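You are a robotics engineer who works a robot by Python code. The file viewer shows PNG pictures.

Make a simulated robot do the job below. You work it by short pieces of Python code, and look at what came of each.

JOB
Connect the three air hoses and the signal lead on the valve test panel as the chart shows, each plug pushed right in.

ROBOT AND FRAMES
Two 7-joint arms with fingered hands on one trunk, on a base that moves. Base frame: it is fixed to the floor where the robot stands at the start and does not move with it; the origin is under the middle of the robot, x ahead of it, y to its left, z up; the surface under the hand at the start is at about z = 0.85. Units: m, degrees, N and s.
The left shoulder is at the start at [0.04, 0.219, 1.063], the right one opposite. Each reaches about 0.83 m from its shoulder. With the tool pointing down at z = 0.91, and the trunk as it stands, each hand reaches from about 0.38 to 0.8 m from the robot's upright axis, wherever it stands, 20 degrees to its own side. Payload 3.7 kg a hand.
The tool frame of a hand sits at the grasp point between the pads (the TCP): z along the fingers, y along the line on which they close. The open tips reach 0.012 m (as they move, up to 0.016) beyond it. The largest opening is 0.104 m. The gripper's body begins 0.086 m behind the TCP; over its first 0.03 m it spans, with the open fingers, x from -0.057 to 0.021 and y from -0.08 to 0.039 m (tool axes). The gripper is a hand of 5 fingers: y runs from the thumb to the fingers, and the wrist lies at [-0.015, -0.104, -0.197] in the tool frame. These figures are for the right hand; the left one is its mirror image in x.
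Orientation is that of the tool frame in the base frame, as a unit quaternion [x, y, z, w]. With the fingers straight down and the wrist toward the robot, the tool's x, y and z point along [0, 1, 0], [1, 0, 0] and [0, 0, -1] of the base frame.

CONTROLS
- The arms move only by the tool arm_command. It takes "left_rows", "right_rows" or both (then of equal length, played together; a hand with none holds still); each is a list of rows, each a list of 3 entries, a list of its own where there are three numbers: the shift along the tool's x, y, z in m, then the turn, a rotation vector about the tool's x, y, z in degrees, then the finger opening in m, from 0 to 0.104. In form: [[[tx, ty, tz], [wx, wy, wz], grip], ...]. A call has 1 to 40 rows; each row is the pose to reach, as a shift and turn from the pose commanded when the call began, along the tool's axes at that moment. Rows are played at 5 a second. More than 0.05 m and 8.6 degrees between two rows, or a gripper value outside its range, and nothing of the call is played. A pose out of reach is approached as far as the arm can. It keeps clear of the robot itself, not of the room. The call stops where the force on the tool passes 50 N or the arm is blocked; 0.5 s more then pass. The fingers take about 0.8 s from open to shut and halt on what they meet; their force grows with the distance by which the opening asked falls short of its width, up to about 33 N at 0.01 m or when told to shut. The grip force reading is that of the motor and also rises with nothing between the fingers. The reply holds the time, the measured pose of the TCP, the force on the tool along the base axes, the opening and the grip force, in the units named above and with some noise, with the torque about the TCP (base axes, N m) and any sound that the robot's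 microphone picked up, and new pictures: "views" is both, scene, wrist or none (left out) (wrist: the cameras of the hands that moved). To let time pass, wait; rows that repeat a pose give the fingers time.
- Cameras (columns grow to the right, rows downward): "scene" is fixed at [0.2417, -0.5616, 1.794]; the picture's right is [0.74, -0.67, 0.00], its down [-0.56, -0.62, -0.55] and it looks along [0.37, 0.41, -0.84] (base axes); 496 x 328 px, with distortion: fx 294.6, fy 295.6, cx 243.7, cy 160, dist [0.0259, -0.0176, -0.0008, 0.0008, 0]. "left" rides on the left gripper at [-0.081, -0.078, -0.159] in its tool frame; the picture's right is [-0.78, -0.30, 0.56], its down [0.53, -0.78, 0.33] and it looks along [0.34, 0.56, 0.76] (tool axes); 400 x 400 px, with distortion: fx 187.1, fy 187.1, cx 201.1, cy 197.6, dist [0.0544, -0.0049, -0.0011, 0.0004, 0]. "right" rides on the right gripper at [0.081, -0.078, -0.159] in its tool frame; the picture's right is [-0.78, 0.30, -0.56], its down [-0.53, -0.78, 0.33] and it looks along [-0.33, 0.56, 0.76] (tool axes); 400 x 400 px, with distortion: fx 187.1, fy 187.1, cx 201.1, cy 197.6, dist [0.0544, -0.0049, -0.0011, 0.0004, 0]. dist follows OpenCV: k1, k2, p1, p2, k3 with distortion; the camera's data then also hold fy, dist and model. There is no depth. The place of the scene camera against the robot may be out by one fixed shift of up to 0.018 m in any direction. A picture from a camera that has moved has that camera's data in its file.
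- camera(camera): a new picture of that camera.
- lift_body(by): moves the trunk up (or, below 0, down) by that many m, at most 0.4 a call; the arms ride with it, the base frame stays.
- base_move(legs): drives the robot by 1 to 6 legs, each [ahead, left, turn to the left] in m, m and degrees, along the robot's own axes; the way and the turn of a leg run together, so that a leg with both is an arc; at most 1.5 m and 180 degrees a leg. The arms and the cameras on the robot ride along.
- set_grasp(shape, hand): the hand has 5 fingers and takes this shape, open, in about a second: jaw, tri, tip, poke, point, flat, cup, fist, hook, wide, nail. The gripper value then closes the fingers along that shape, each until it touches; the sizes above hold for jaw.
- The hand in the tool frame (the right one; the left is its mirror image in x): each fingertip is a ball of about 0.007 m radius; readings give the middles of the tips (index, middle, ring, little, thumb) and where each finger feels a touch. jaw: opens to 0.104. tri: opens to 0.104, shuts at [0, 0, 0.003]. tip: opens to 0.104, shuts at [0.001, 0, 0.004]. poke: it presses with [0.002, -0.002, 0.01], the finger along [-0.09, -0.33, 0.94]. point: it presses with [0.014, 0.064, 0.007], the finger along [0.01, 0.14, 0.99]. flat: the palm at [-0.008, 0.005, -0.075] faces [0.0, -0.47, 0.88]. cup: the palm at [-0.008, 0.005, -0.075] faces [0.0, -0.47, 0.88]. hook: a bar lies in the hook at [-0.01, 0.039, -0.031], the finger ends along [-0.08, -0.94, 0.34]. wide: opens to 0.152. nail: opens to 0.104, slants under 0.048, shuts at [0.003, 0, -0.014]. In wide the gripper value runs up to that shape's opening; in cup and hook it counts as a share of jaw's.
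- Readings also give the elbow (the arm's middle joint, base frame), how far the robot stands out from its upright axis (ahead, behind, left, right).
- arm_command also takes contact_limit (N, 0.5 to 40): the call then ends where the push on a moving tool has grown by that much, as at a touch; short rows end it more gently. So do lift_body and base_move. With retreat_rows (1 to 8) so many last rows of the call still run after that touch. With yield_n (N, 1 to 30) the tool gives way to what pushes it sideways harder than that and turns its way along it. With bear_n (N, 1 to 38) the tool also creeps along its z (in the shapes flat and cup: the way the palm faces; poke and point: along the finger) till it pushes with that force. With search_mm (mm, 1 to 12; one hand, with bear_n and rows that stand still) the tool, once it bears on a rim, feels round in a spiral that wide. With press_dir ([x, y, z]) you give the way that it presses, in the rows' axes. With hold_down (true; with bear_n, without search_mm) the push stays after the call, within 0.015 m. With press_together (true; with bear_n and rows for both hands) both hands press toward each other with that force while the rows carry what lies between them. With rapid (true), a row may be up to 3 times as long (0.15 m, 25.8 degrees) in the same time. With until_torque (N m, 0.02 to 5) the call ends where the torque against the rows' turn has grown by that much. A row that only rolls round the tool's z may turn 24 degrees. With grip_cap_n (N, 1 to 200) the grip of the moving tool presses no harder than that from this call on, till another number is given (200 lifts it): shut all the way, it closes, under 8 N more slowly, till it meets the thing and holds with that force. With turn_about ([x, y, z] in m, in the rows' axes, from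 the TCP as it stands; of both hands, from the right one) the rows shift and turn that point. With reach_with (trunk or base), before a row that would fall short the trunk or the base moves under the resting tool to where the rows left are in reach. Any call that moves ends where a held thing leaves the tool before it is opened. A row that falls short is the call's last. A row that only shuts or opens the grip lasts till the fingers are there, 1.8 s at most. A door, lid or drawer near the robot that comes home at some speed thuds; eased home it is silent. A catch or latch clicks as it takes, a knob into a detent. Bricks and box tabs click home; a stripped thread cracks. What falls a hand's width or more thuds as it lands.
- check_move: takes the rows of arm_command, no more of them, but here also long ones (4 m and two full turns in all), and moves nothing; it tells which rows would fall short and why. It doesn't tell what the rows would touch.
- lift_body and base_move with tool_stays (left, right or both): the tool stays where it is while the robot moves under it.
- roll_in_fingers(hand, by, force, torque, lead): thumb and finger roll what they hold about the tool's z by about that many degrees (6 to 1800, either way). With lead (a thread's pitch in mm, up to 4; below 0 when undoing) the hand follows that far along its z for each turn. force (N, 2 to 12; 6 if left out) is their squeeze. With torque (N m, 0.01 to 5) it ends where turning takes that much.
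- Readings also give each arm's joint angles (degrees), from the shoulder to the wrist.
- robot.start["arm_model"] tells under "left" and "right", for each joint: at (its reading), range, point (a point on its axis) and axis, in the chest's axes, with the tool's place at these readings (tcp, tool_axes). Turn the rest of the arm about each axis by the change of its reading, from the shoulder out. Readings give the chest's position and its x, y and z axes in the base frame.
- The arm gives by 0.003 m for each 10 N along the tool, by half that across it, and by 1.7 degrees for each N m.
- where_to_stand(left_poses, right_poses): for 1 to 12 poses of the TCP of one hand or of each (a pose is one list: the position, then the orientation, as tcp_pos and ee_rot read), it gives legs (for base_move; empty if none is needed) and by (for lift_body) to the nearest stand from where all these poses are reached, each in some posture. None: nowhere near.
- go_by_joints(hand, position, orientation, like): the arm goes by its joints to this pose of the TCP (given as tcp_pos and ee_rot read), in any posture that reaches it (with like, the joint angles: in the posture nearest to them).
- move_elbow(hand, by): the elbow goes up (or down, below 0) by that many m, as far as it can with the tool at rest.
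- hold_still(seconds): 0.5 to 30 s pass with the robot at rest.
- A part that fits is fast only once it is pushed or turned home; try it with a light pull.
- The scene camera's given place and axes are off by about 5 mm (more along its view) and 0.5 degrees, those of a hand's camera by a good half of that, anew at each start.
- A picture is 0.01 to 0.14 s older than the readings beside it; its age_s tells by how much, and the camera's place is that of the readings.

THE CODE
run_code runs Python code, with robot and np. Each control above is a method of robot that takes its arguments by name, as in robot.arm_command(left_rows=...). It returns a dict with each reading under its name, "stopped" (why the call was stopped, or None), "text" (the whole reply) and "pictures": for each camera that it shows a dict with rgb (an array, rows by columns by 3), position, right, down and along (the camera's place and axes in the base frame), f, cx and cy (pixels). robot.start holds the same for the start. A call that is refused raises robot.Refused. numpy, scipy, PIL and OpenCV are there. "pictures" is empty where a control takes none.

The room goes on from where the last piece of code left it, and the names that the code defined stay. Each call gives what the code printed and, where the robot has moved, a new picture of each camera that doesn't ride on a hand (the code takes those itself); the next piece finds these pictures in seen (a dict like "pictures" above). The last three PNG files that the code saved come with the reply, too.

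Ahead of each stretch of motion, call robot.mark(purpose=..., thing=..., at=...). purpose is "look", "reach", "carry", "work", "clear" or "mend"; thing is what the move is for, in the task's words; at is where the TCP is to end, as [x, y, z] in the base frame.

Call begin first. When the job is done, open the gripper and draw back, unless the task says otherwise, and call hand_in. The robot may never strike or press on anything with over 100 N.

Request:
begin()

```text
The code runs in /workdir/runs/start0.
t: 0.0
left_tcp_pos: [0.4588, 0.0196, 1.1782]
left_ee_rot: [0.708, 0.706, -0.001, -0.001]
left_contact_force: [-0.1, 0.0, 0.1]
left_ft_torque: [0.01, 0.0, -0.02]
left_grip_width: 0.1035
left_grasp_force: 0.1
left_shape: jaw
left_fingertips: [[-0.0058, 0.058, 0.0026], [0.011, 0.0583, 0.0042], [0.0283, 0.06, -0.0006], [0.0435, 0.0576, -0.0189], [0.0003, -0.059, 0.0021]]
left_joint angles: [114.7, 12.5, -60.1, 84.6, 74.0, -115.2, 65.3]
left_elbow: [0.3236, 0.2712, 1.2019]
right_tcp_pos: [0.3711, -0.343, 1.1378]
right_ee_rot: [0.707, 0.707, 0.0, -0.001]
right_contact_force: [-0.1, 1.0, -0.1]
right_ft_torque: [0.01, -0.02, -0.03]
right_grip_width: 0.1036
right_grasp_force: 0.1
right_shape: jaw
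right_fingertips: [[0.0059, 0.0579, 0.0033], [-0.0105, 0.0592, 0.0037], [-0.0281, 0.0591, -0.0001], [-0.043, 0.0571, -0.0189], [-0.001, -0.0585, 0.002]]
right_joint angles: [102.4, 67.8, -43.4, 110.8, 89.6, -115.3, 39.1]
right_elbow: [0.1644, -0.5102, 1.106]
trunk travel left (down, up): [-0.3, 0.171]
robot x, y, heading: [0.0028, 0.0011, 0.2]
stands out: [0.534, 0.398, 0.343, 0.585]
chest position: [0.0014, -0.0019, 1.0627]
chest axes: [[1.0, 0.0, -0.0013], [0.0, 1.0, 0.0016], [0.0013, -0.0016, 1.0]]
at 0 s; pictures: scene
```

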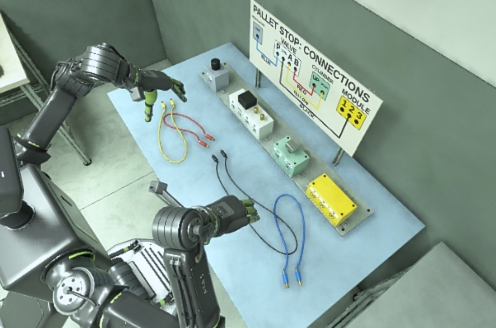

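```python
from PIL import Image
import cv2, pickle, os
print(robot.start.keys())
print(robot.start['arm_model'])
pics={}
for c in ['scene','left','right']:
    r=robot.camera(camera=c)
    print(r['text'])
    p=r['pictures'][c]
    pics[c]=p
    print({k:v for k,v in p.items() if k!='rgb'})
    im=Image.fromarray(p['rgb'])
    s=3 if c=='scene' else 2
    im.resize((im.width*s,im.height*s),Image.LANCZOS).save(f'{c}0.png')
```

```text
dict_keys(['stopped', 'text', 't', 'left_tcp_pos', 'left_ee_rot', 'left_contact_force', 'left_ft_torque', 'left_grip_width', 'left_grasp_force', 'left_shape', 'left_fingertips', 'left_joint angles', 'left_elbow', 'right_tcp_pos', 'right_ee_rot', 'right_contact_force', 'right_ft_torque', 'right_grip_width', 'right_grasp_force', 'right_shape', 'right_fingertips', 'right_joint angles', 'right_elbow', 'trunk travel left (down, up)', 'robot x, y, heading', 'stands out', 'chest position', 'chest axes', 'pictures', 'arm_model'])
{'left': {'at': [114.69, 12.51, -60.06, 84.58, 74.0, -115.2, 65.33], 'range': [[-66.0, 170.0], [-23.0, 147.0], [-147.0, 147.0], [2.0, 144.0], [-164.0, 164.0], [-115.0, 115.0], [-172.0, 172.0]], 'point': [[0.0386, 0.1523, 0.0004], [0.0386, 0.2209, 0.0003], [0.123, 0.2415, 0.0392], [0.3191, 0.2729, 0.1405], [0.341, 0.2019, 0.201], [0.3501, 0.0385, 0.3144], [0.3832, 0.0384, 0.2705]], 'axis': [[0.0, -1.0, 0.0016], [-0.4189, 0.0015, 0.908], [-0.8865, -0.2174, -0.4086], [0.4612, -0.4885, -0.7407], [-0.0453, 0.8207, -0.5695], [-0.7247, -0.4194, -0.5467], [-0.6028, 0.0016, 0.7979]], 'slides': [False, False, False, False, False, False, False], 'tcp': [0.4548, 0.0231, 0.1173], 'tool_axes': [[-0.0008, 1.0, -0.0026], [1.0, 0.0008, 0.0012], [0.0012, -0.0026, -1.0]]}, 'right': {'at': [102.41, 67.77, -43.36, 110.76, 89.56, -115.26, 39.1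], 'range': [[-66.0, 170.0], [-23.0, 147.0], [-147.0, 147.0], [2.0, 144.0], [-164.0, 164.0], [-115.0, 115.0], [-172.0, 172.0]], 'point': [[0.0386, -0.1489, 0.0009], [0.0386, -0.2174, 0.001], [0.0738, -0.3055, 0.0089], [0.1651, -0.5058, 0.0443], [0.2036, -0.4676, 0.1233], [0.2638, -0.3537, 0.2751], [0.297, -0.3538, 0.2312]], 'axis': [[0.0, -1.0, 0.0016], [0.2161, -0.0016, -0.9764], [0.3694, -0.9255, 0.0833], [-0.8055, -0.2742, 0.5253], [0.3024, 0.5723, 0.7623], [0.5035, -0.775, 0.3821], [0.6029, -0.0016, -0.7978]], 'slides': [False, False, False, False, False, False, False], 'tcp': [0.3685, -0.3391, 0.078], 'tool_axes': [[-0.0005, 1.0, -0.0024], [1.0, 0.0005, 0.0014], [0.0014, -0.0024, -1.0]]}}
taken
{'position': array([ 0.2417, -0.5616,  1.794 ]), 'right': array([ 0.7412, -0.6713,  0.    ]), 'down': array([-0.5613, -0.6198, -0.5484]), 'along': array([ 0.3681,  0.4065, -0.8362]), 'f': 294.6, 'cx': 243.7, 'cy': 160.0, 'fy': 295.6, 'dist': array([ 0.0259, -0.0176, -0.0008,  0.0008,  0.    ]), 'model': 'radial', 'age_s': 0.041}
taken
{'position': array([ 0.38  , -0.0627,  1.3378]), 'right': array([-0.2957, -0.7772, -0.5554]), 'down': array([-0.7781,  0.5333, -0.3319]), 'along': array([ 0.5541,  0.3341, -0.7625]), 'f': 187.1, 'cx': 201.1, 'cy': 197.6, 'fy': 187.1, 'dist': array([ 0.0544, -0.0049, -0.0011,  0.0004,  0.    ]), 'model': 'radial', 'age_s': 0.024}
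taken
{'position': array([ 0.2936, -0.2631,  1.2957]), 'right': array([ 0.2956, -0.7771,  0.5556]), 'down': array([-0.7778, -0.5335, -0.3325]), 'along': array([ 0.5548, -0.3339, -0.7621]), 'f': 187.1, 'cx': 201.1, 'cy': 197.6, 'fy': 187.1, 'dist': array([ 0.0544, -0.0049, -0.0011,  0.0004,  0.    ]), 'model': 'radial', 'age_s': 0.04}
at 0 s; pictures: scene0.png, left0.png, right0.png
```

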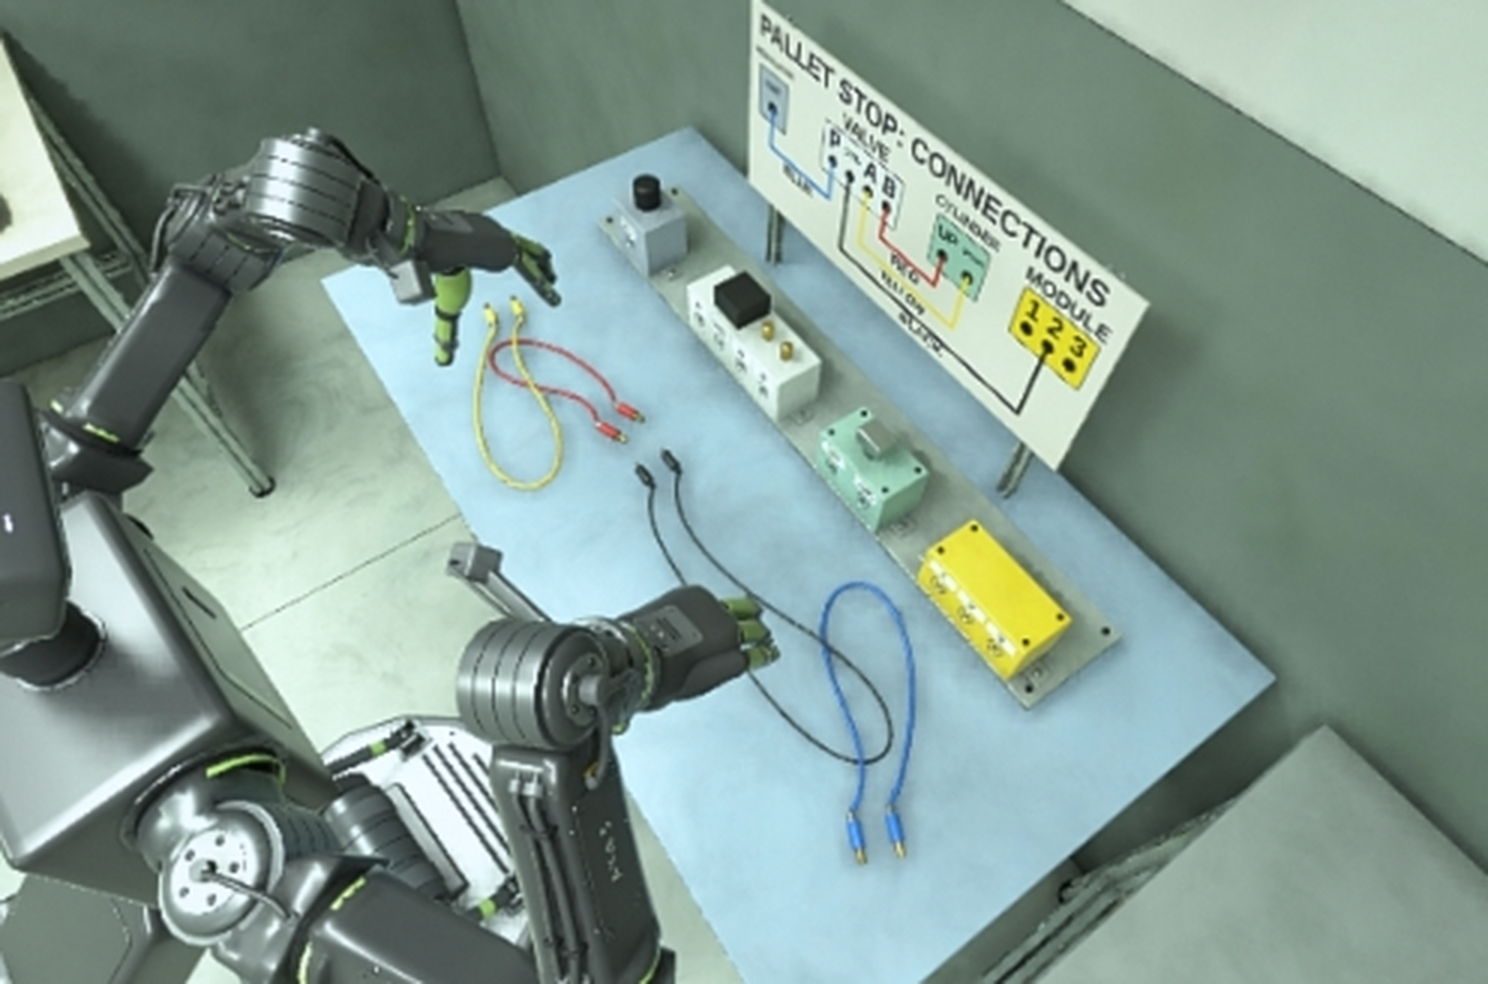

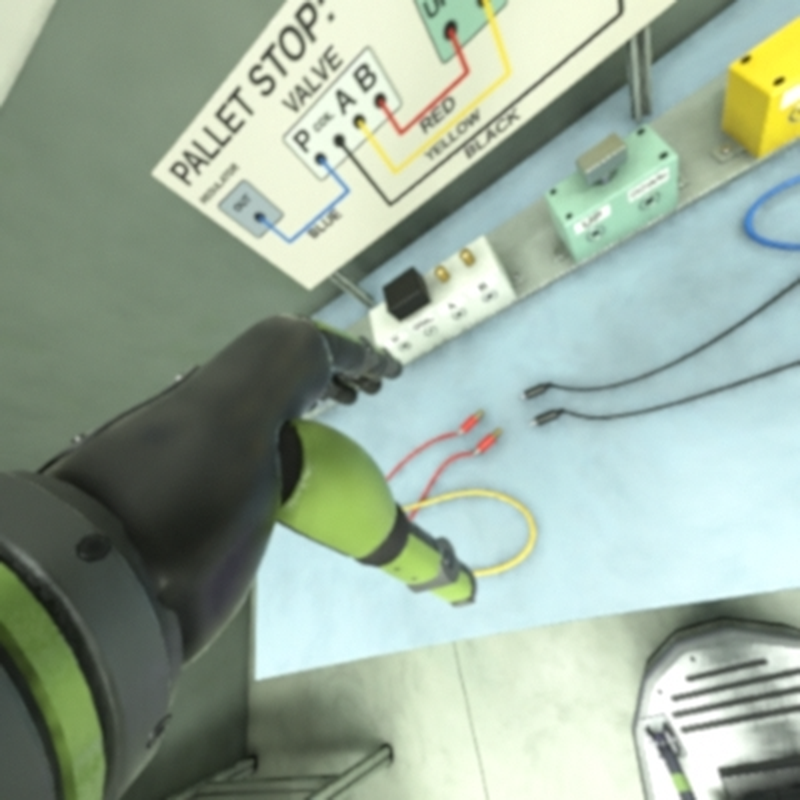

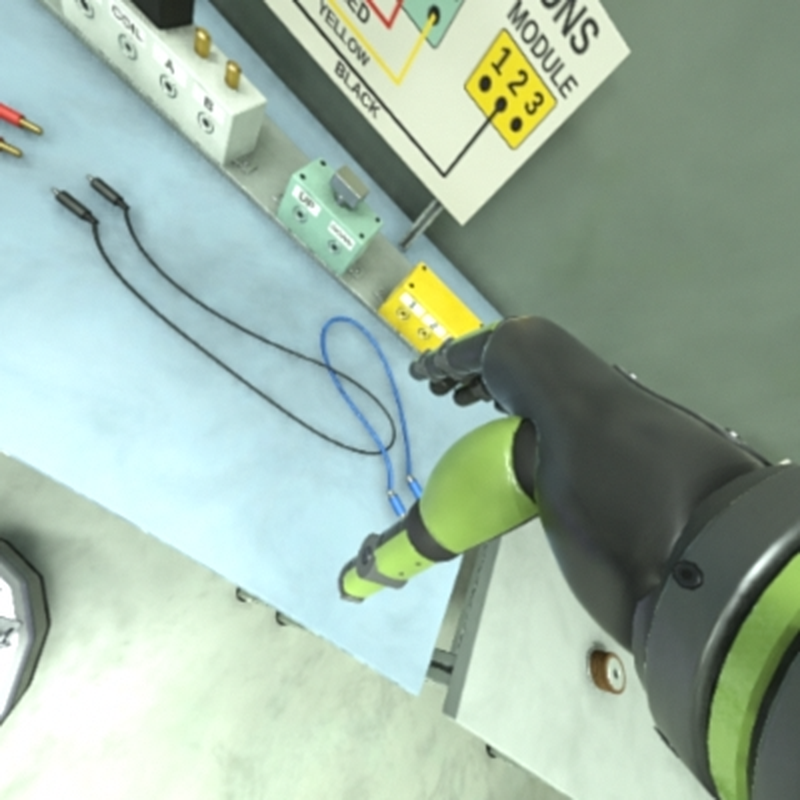

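```python
from scipy.spatial.transform import Rotation as Rot, Slerp
from PIL import ImageDraw
np.set_printoptions(precision=4,suppress=True,linewidth=160)
def snap(c,n=6):
    ps=[robot.camera(camera=c)['pictures'][c] for _ in range(n)]
    p=dict(ps[-1])
    p['rgb']=np.mean([q['rgb'].astype(float) for q in ps],0)
    for k in ['position','right','down','along']:
        p[k]=np.mean([q[k] for q in ps],0)
    return p
def Kof(p): return np.array([[p['f'],0,p['cx']],[0,p.get('fy',p['f']),p['cy']],[0,0,1]])
def Rof(p): return np.array([p['right'],p['down'],p['along']])
def ray(p,u,v):
    x=cv2.undistortPoints(np.array([[[u,v]]],float),Kof(p),np.array(p['dist'],float))[0,0]
    d=Rof(p).T@np.array([x[0],x[1],1]); return d/np.linalg.norm(d)
def hit(p,u,v,z=0.85,axis=2):
    d=ray(p,u,v); o=np.array(p['position']); return o+d*(z-o[axis])/d[axis]
def proj(p,P):
    P=np.atleast_2d(P); c=(Rof(p)@(P-p['position']).T).T
    x=c[:,0]/c[:,2]; y=c[:,1]/c[:,2]; k1,k2,p1,p2,k3=p['dist']; r2=x*x+y*y
    f=1+k1*r2+k2*r2**2+k3*r2**3
    xd=x*f+2*p1*x*y+p2*(r2+2*x*x); yd=y*f+p1*(r2+2*y*y)+2*p2*x*y
    return np.stack([p['f']*xd+p['cx'],p.get('fy',p['f'])*yd+p['cy']],1)
def tri(obs):
    A=np.zeros((3,3));b=np.zeros(3)
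    for p,u,v in obs:
        d=ray(p,u,v);M=np.eye(3)-np.outer(d,d);A+=M;b+=M@p['position']
    X=np.linalg.solve(A,b)
    return X,[np.round(proj(p,X)[0]-[u,v],2) for p,u,v in obs]
def crop(p,u0,v0,u1,v1,s=8,name=None,grid=10,marks=None,gamma=1.0):
    a=np.clip(p['rgb'],0,255)
    a=(255*(a/255)**gamma).astype(np.uint8)
    im=Image.fromarray(a[v0:v1,u0:u1]).resize(((u1-u0)*s,(v1-v0)*s),Image.BICUBIC)
    d=ImageDraw.Draw(im)
    if grid:
        for u in range((u0+grid-1)//grid*grid,u1,grid):
            x=(u-u0+.5)*s; d.line([(x,0),(x,8)],fill=(255,0,0)); d.text((x+2,8),str(u),fill=(255,0,0))
            for v in range((v0+grid-1)//grid*grid,v1,grid):
                y=(v-v0+.5)*s; d.point([(x,y),(x+1,y),(x-1,y),(x,y+1),(x,y-1)],fill=(255,0,255))
        for v in range((v0+grid-1)//grid*grid,v1,grid):
            y=(v-v0+.5)*s; d.line([(0,y),(8,y)],fill=(255,0,0)); d.text((10,y-5),str(v),fill=(255,0,0))
    if marks is not None:
        for u,v in marks:
            x=(u-u0+.5)*s;y=(v-v0+.5)*s
            d.line([(x-5,y),(x+5,y)],fill=(255,0,0)); d.line([(x,y-5),(x,y+5)],fill=(255,0,0))
    if name: im.save(name)
    return im
S0=snap('scene',12);L0=snap('left',12);R0=snap('right',12)
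crop(S0,150,50,290,175,9,'a.png')
crop(S0,255,125,385,300,7,'b.png')
crop(R0,0,0,140,120,9,'c.png')
```

```text
at 0 s; pictures: a.png, b.png, c.png
```

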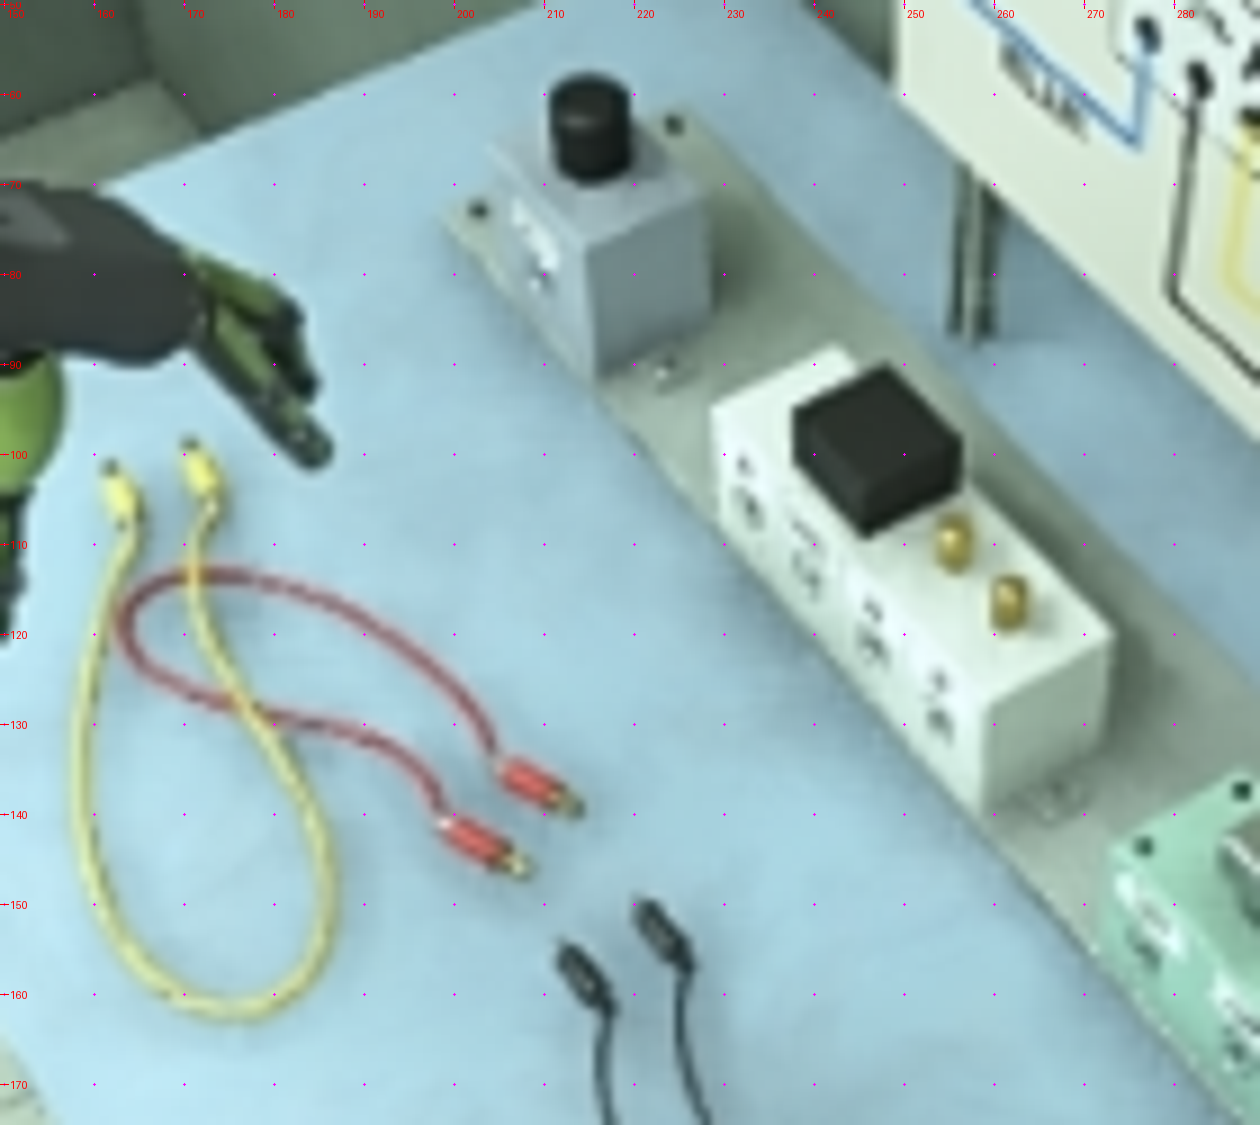

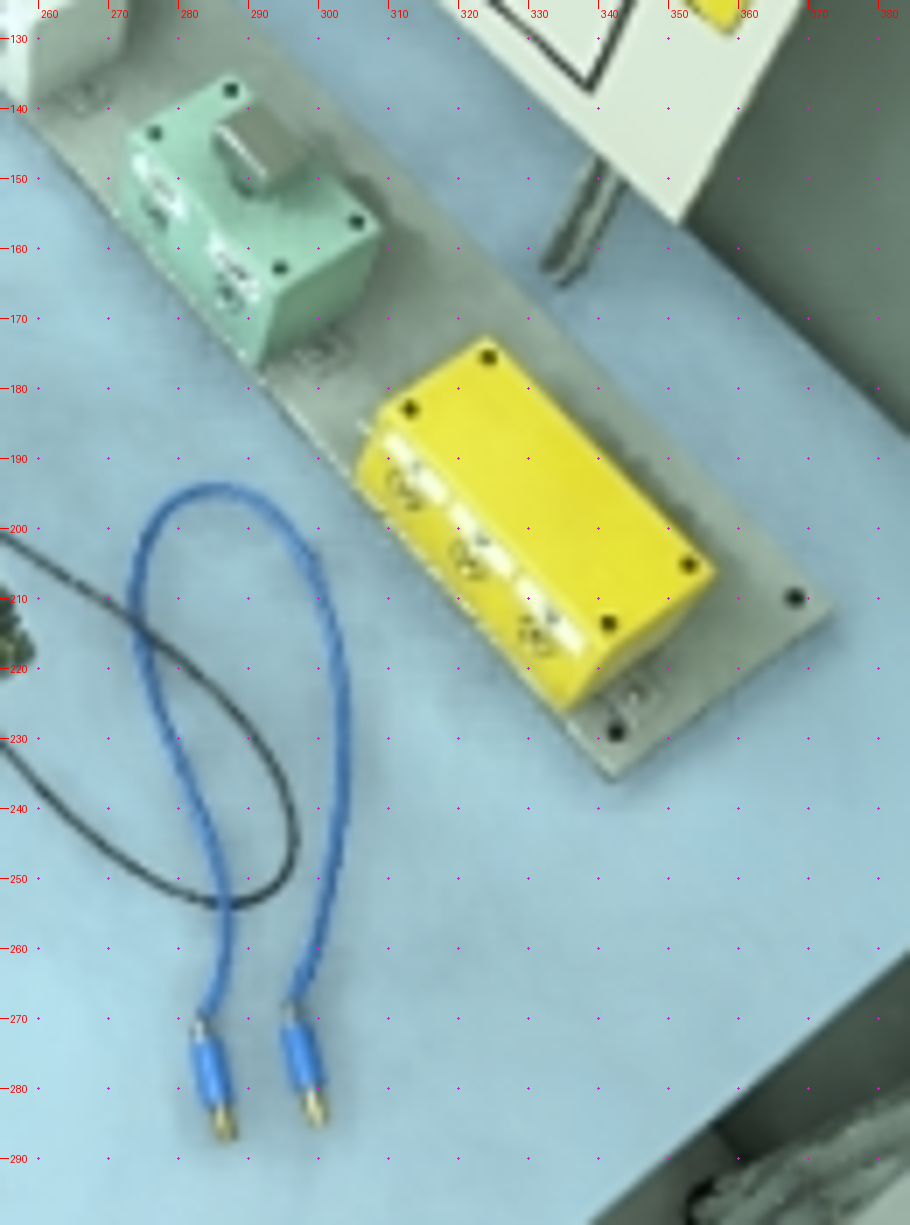

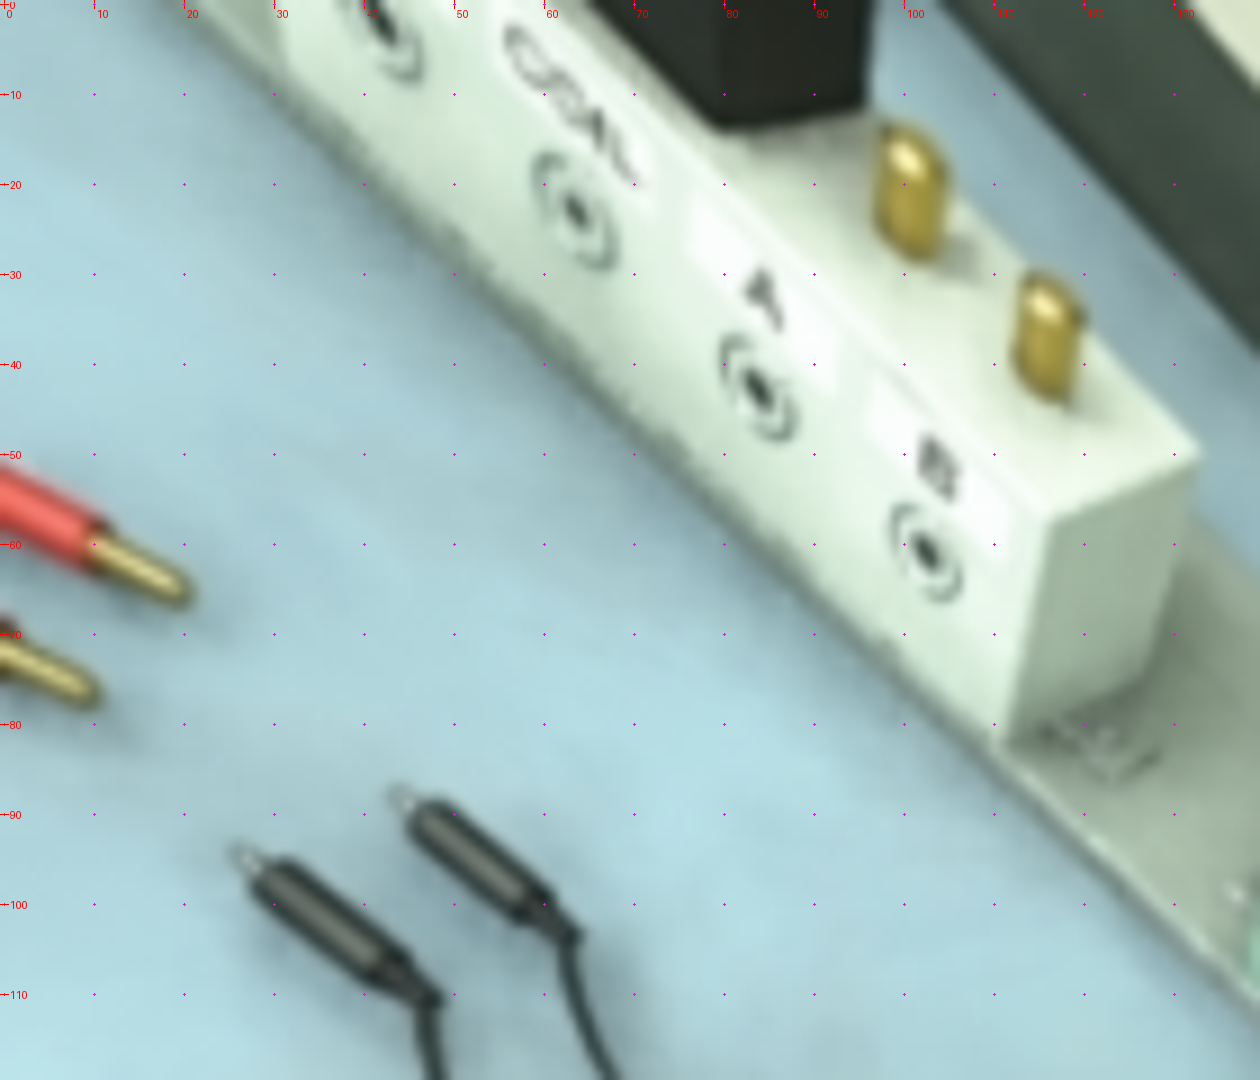

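```python
crop(L0,180,100,290,235,9,'a.png')
crop(L0,265,5,400,140,9,'b.png')
crop(R0,130,70,260,200,9,'c.png')
```

```text
at 0 s; pictures: a.png, b.png, c.png
```

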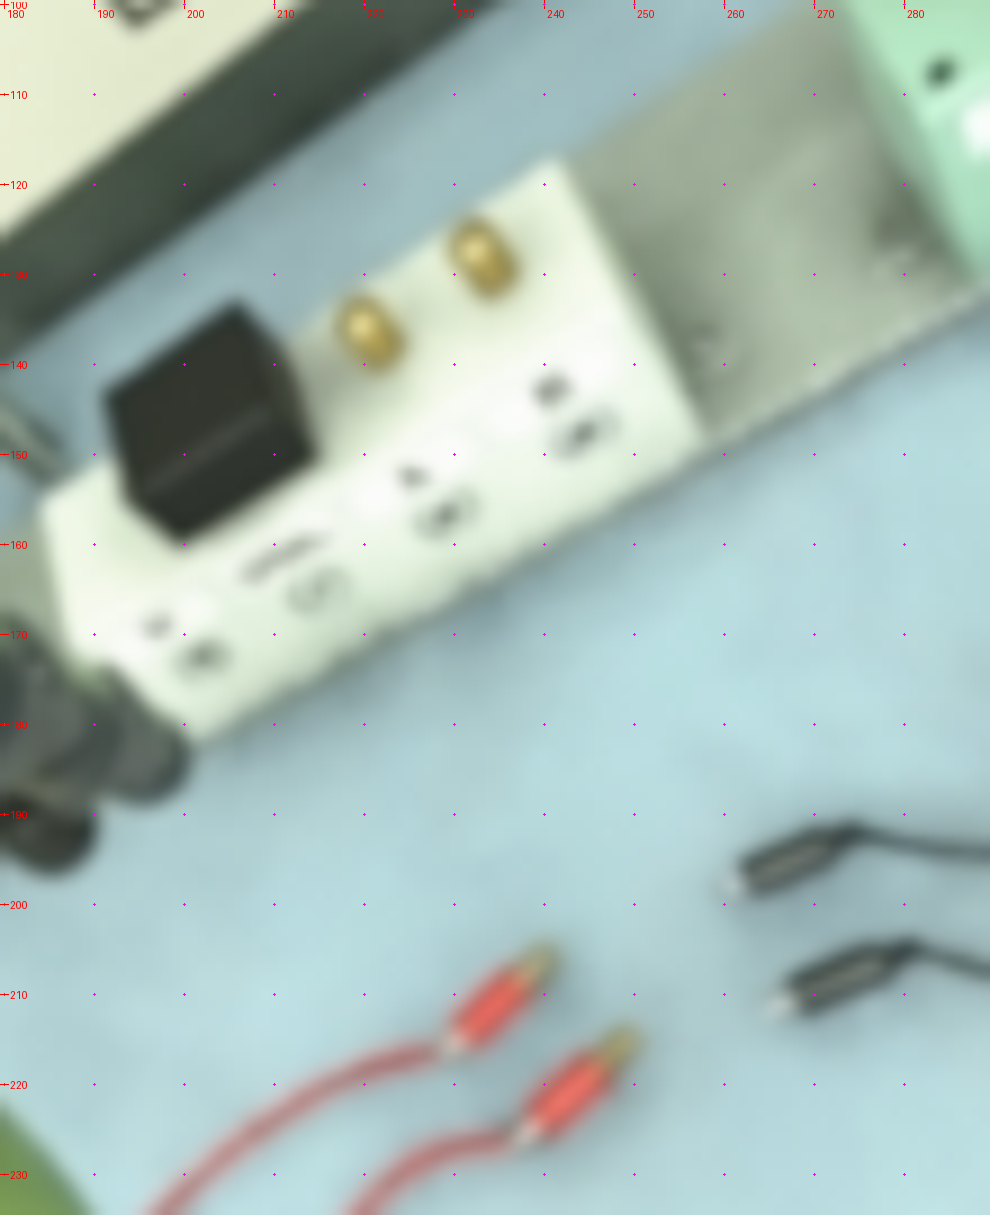

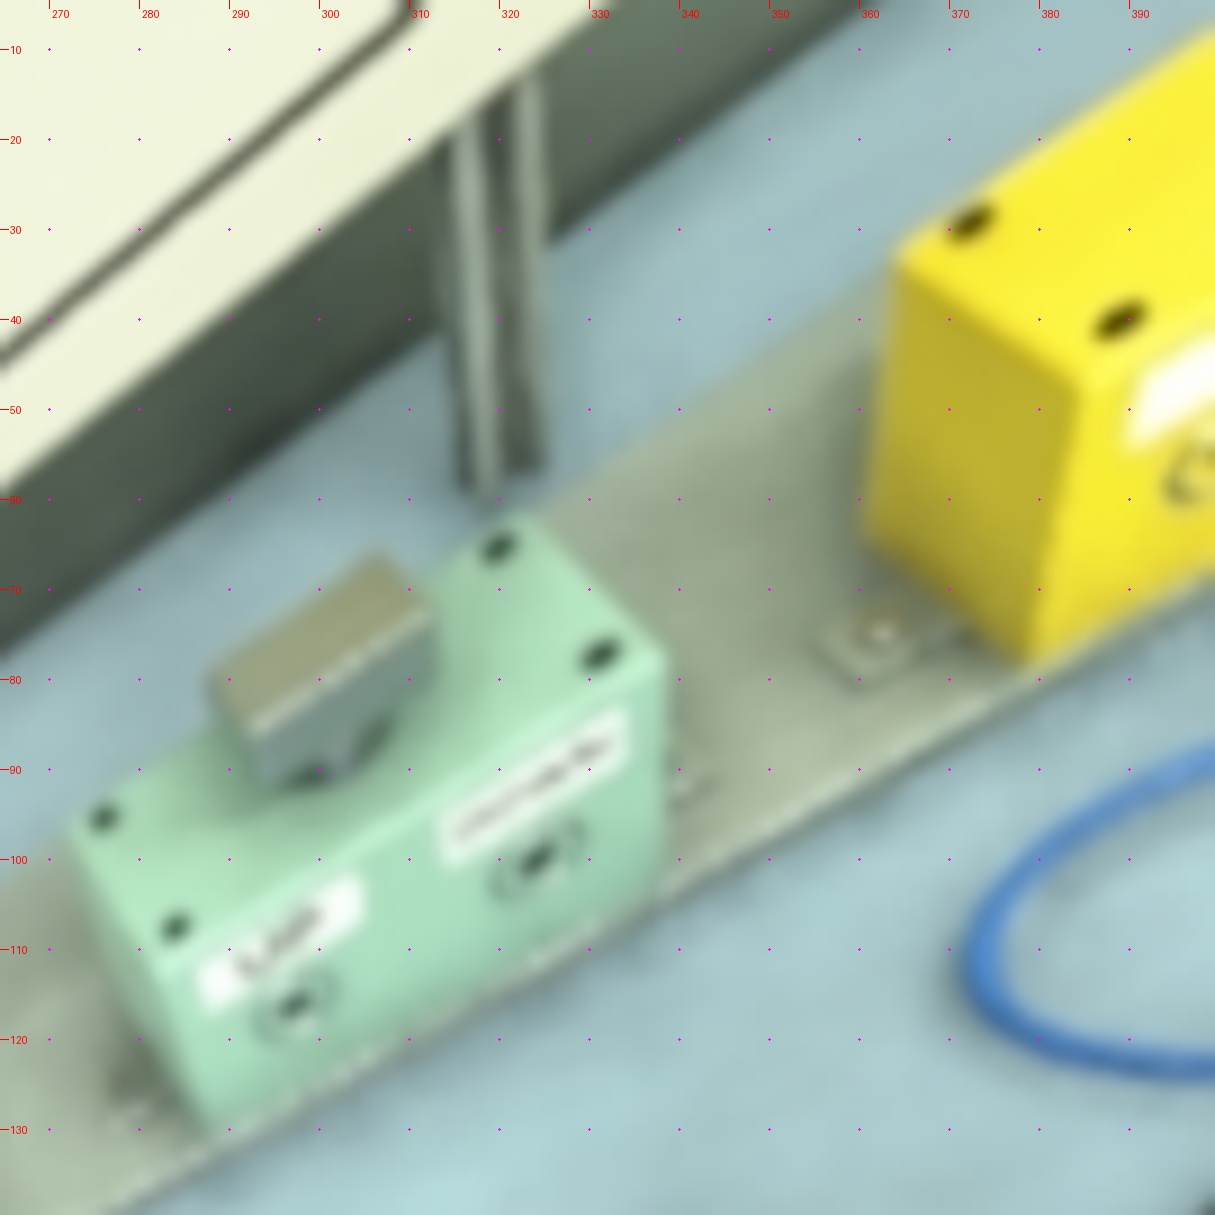

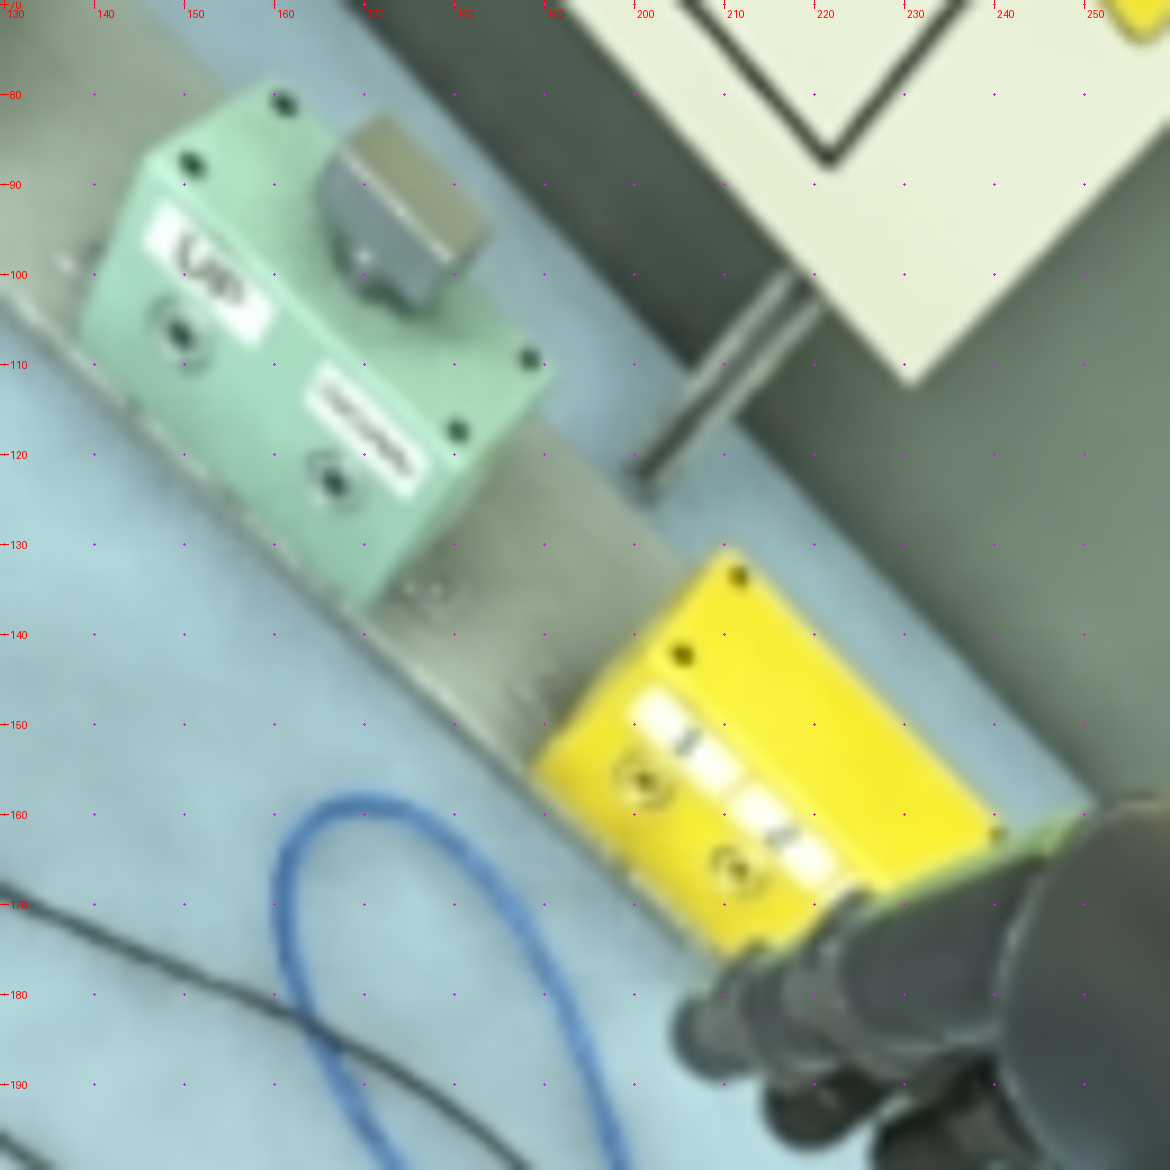

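```python
from scipy.optimize import least_squares
def blob(p,u,v,r=3,sign=-1,it=3):
    g=p['rgb'].mean(2)
    for _ in range(it):
        iu,iv=int(round(u)),int(round(v))
        u0,u1,v0,v1=max(iu-r,0),min(iu+r+1,g.shape[1]),max(iv-r,0),min(iv+r+1,g.shape[0])
        w=g[v0:v1,u0:u1]*sign
        U,V=np.meshgrid(np.arange(u0,u1),np.arange(v0,v1))
        m=np.hypot(U-u,V-v)<=r+0.3
        th=w[m].max()-0.55*(w[m].max()-np.median(w[m]))
        ww=np.clip(w-th,0,None)*m
        u,v=(ww*U).sum()/ww.sum(),(ww*V).sum()/ww.sum()
    return u,v
cams={'S0':S0,'L0':L0,'R0':R0}
raw={
'g_fl':dict(S0=(276.6,143.5),L0=(284.0,107.5),R0=(150.8,87.7)),
'g_bl':dict(S0=(287.5,137.3),L0=(276.1,95.4),R0=(161.0,81.1)),
'g_fr':dict(S0=(294.5,162.7),L0=(331.2,77.3),R0=(180.3,117.4)),
'g_br':dict(S0=(305.5,156.2),L0=(319.8,65.4),R0=(188.3,109.4)),
'y_fl':dict(S0=(313.1,183.0),L0=(389.0,40.1),R0=(205.3,142.3)),
'y_bl':dict(S0=(324.3,175.6),L0=(372.4,29.2),R0=(211.5,133.6)),
'UP':dict(L0=(297.2,116.1),R0=(149.6,106.6)),
'DOWN':dict(L0=(324.2,100.0),R0=(166.7,123.1)),
'B':dict(L0=(244.4,147.8),R0=(102.4,60.8)),
'A':dict(L0=(229.2,156.8),R0=(83.7,42.7)),
'P':dict(L0=(202,172.5),R0=(41.7,1.8)),
'cP':dict(S0=(277,53.3),L0=(160,79.5)),
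'cC':dict(S0=(282.8,58.3),L0=(169.5,70.3)),
'c1':dict(S0=(342.3,109.3),R0=(242.5,42)),
'c3':dict(S0=(356.5,121.7),R0=(258,62)),
}
for k,o in raw.items():
    for c in o:
        b=blob(cams[c],*o[c]); 
        o[c]=b
    X,res=tri([(cams[c],*o[c]) for c in o]); print(k,X,res, {c:np.round(o[c],1) for c in o})
raw['COIL']=dict(L0=(214.8,165),R0=(63.5,22.9),S0=(239.5,113.5))
raw['bk1']=dict(L0=(267.6,195),R0=(52.2,95),S0=(223,153))
raw['bk2']=dict(L0=(273,208),R0=(35.5,102),S0=(214.4,157.7))
raw['rd1t']=dict(L0=(240.3,205.5),R0=(19.5,65.4),S0=(213.8,139.5))
raw['rd2t']=dict(L0=(249.3,214.8),R0=(9.3,76.6),S0=(208,146.2))
for k in ['COIL','bk1','bk2','rd1t','rd2t']:
    o=raw[k];print(k,*tri([(cams[c],*o[c]) for c in o]), tri([(cams[c],*o[c]) for c in ['L0','R0']])[0])
```

```text
g_fl [ 0.7464 -0.178   0.9463] [array([-0.33,  0.59]), array([-0.85,  0.45]), array([ 0.91, -0.25])] {'S0': array([276.7, 143.6]), 'L0': array([284.1, 107.6]), 'R0': array([150.8,  87.7])}
g_bl [ 0.796  -0.1849  0.9461] [array([-0.19,  0.57]), array([-0.64,  0.47]), array([ 0.69, -0.39])] {'S0': array([287.6, 137.3]), 'L0': array([276.1,  95.5]), 'R0': array([161.2,  81.3])}
g_fr [ 0.7322 -0.2762  0.9471] [array([-0.36,  0.61]), array([-1.06,  0.61]), array([ 0.83, -0.31])] {'S0': array([294.5, 163. ]), 'L0': array([331.2,  77.4]), 'R0': array([180.4, 117.5])}
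g_br [ 0.7845 -0.2832  0.9462] [array([-0.53,  1.17]), array([-1.73,  0.64]), array([ 1.06, -0.5 ])] {'S0': array([306.4, 155.3]), 'L0': array([319.9,  65.4]), 'R0': array([188.4, 109.5])}
y_fl [ 0.7189 -0.3694  0.948 ] [array([-0.49,  0.79]), array([-1.8 ,  0.94]), array([ 0.93, -0.36])] {'S0': array([313.2, 182.9]), 'L0': array([388.9,  40.2]), 'R0': array([205.5, 142.4])}
y_bl [ 0.7679 -0.376   0.9479] [array([-0.46,  0.69]), array([-1.67,  1.15]), array([ 0.99, -0.28])] {'S0': array([324.4, 175.6]), 'L0': array([372.4,  29.5]), 'R0': array([211.7, 133.6])}
UP [ 0.7283 -0.1962  0.9097] [array([0.04, 0.54]), array([ 0.41, -0.23])] {'L0': array([297.3, 116.2]), 'R0': array([149.5, 106.7])}
DOWN [ 0.7199 -0.2545  0.9102] [array([0.01, 0.64]), array([ 0.43, -0.25])] {'L0': array([324.2, 100.2]), 'R0': array([166.7, 123.3])}
B [ 0.7504 -0.0547  0.9072] [array([0.04, 0.29]), array([ 0.31, -0.15])] {'L0': array([244.5, 147.7]), 'R0': array([102.5,  60.9])}
A [ 0.7582 -0.0053  0.906 ] [array([0.04, 0.27]), array([ 0.32, -0.14])] {'L0': array([229.1, 156.8]), 'R0': array([83.7, 42.8])}
P [0.7724 0.0923 0.9058] [array([0.05, 0.29]), array([ 0.42, -0.14])] {'L0': array([202.1, 172.5]), 'R0': array([41.7,  1.6])}
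cP [0.932  0.0236 1.1197] [array([-0.04, -0.09]), array([0.13, 0.05])] {'S0': array([277.1,  53.1]), 'L0': array([159.3,  78.5])}
cC [ 0.9277 -0.0093  1.1182] [array([-0.01,  0.01]), array([-0.  ,  0.02])] {'S0': array([282.8,  58.4]), 'L0': array([169.1,  69.9])}
c1 [ 0.8914 -0.2954  1.1149] [array([-0.04, -0.07]), array([0.03, 0.12])] {'S0': array([341.7, 109. ]), 'R0': array([242.1,  40.6])}
c3 [ 0.8822 -0.3557  1.1152] [array([0.06, 0.19]), array([-0.01, -0.29])] {'S0': array([355.9, 121.3]), 'R0': array([257.9,  61.9])}
COIL [0.7693 0.0462 0.9035] [array([-0.36,  0.21]), array([ 0.38, -0.47]), array([-0.01,  0.47])] [0.7672 0.0449 0.9044]
bk1 [ 0.609  -0.0352  0.8665] [array([-0.84, -0.11]), array([ 1.25, -0.31]), array([-0.56,  0.75])] [ 0.6048 -0.0366  0.8701]
bk2 [ 0.5712 -0.0293  0.8654] [array([-0.83, -0.21]), array([ 1.3 , -0.47]), array([-0.62,  0.8 ])] [ 0.5677 -0.0305  0.8681]
rd1t [0.6281 0.0424 0.8588] [array([-0.5 , -0.26]), array([-0.24, -0.7 ]), array([-0.08,  0.67])] [0.6271 0.0415 0.8584]
rd2t [0.5899 0.032  0.8596] [array([-0.59, -0.39]), array([ 0.05, -0.59]), array([-0.25,  0.71])] [0.5881 0.031  0.86  ]
at 0 s; pictures: none, as the robot has not moved
```

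```python
def ortho(p,z,x0,x1,y0,y1,res=0.001,name=None,grid=0.1,pts=None):
    xs=np.arange(x1,x0,-res); ys=np.arange(y1,y0,-res)
    Y,X=np.meshgrid(ys,xs)
    P=np.stack([X.ravel(),Y.ravel(),np.full(X.size,z)],1)
    uv=proj(p,P).astype(np.float32)
    c=(Rof(p)@(P-p['position']).T).T
    bad=(c[:,2]<0.01)|(np.hypot(c[:,0],c[:,1])/np.maximum(c[:,2],1e-6)>1.8)
    uv[bad]=-10
    img=cv2.remap(np.clip(p['rgb'],0,255).astype(np.uint8),uv[:,0].reshape(X.shape),uv[:,1].reshape(X.shape),cv2.INTER_CUBIC)
    im=Image.fromarray(img); d=ImageDraw.Draw(im)
    if grid:
        for x in np.arange(np.ceil(x0/grid)*grid,x1,grid):
            r=(x1-x)/res; d.text((2,r-5),f'{x:.3f}',fill=(255,0,0))
            for y in np.arange(np.ceil(y0/grid)*grid,y1,grid):
                cc=(y1-y)/res; d.line([(cc-2,r),(cc+2,r)],fill=(255,0,255)); d.line([(cc,r-2),(cc,r+2)],fill=(255,0,255))
        for y in np.arange(np.ceil(y0/grid)*grid,y1,grid):
            d.text(((y1-y)/res-12,2),f'{y:.3f}',fill=(255,0,0))
    if pts is not None:
        for q in pts:
            r=(x1-q[0])/res; cc=(y1-q[1])/res; d.ellipse([cc-3,r-3,cc+3,r+3],outline=(255,0,0))
    if name: im.save(name)
    return im
ortho(S0,0.857,0.15,1.05,-0.9,0.6,0.001,'a.png')
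ortho(R0,0.857,0.15,1.05,-0.9,0.6,0.001,'b.png')
ortho(L0,0.857,0.15,1.05,-0.9,0.6,0.001,'c.png')
for uv in [(327,312),(335,330),(360,310),(320,345)]: print(hit(L0,*uv,0.3))
for uv in [(130,238),(140,240),(160,246)]: print(hit(S0,*uv,0.3))
print(tri([(L0,360,310),(S0,137,239)]))
```

```text
[0.3041 0.0515 0.3   ]
[0.2466 0.0616 0.3   ]
[ 0.2823 -0.0546  0.3   ]
[0.2166 0.1405 0.3   ]
[0.1432 0.2029 0.3   ]
[0.1756 0.1592 0.3   ]
[0.2344 0.0641 0.3   ]
(array([ 0.2562, -0.0519,  0.7402]), [array([25.27, 40.84]), array([ 17.25, -10.26])])
at 0 s; pictures: a.png, b.png, c.png
```

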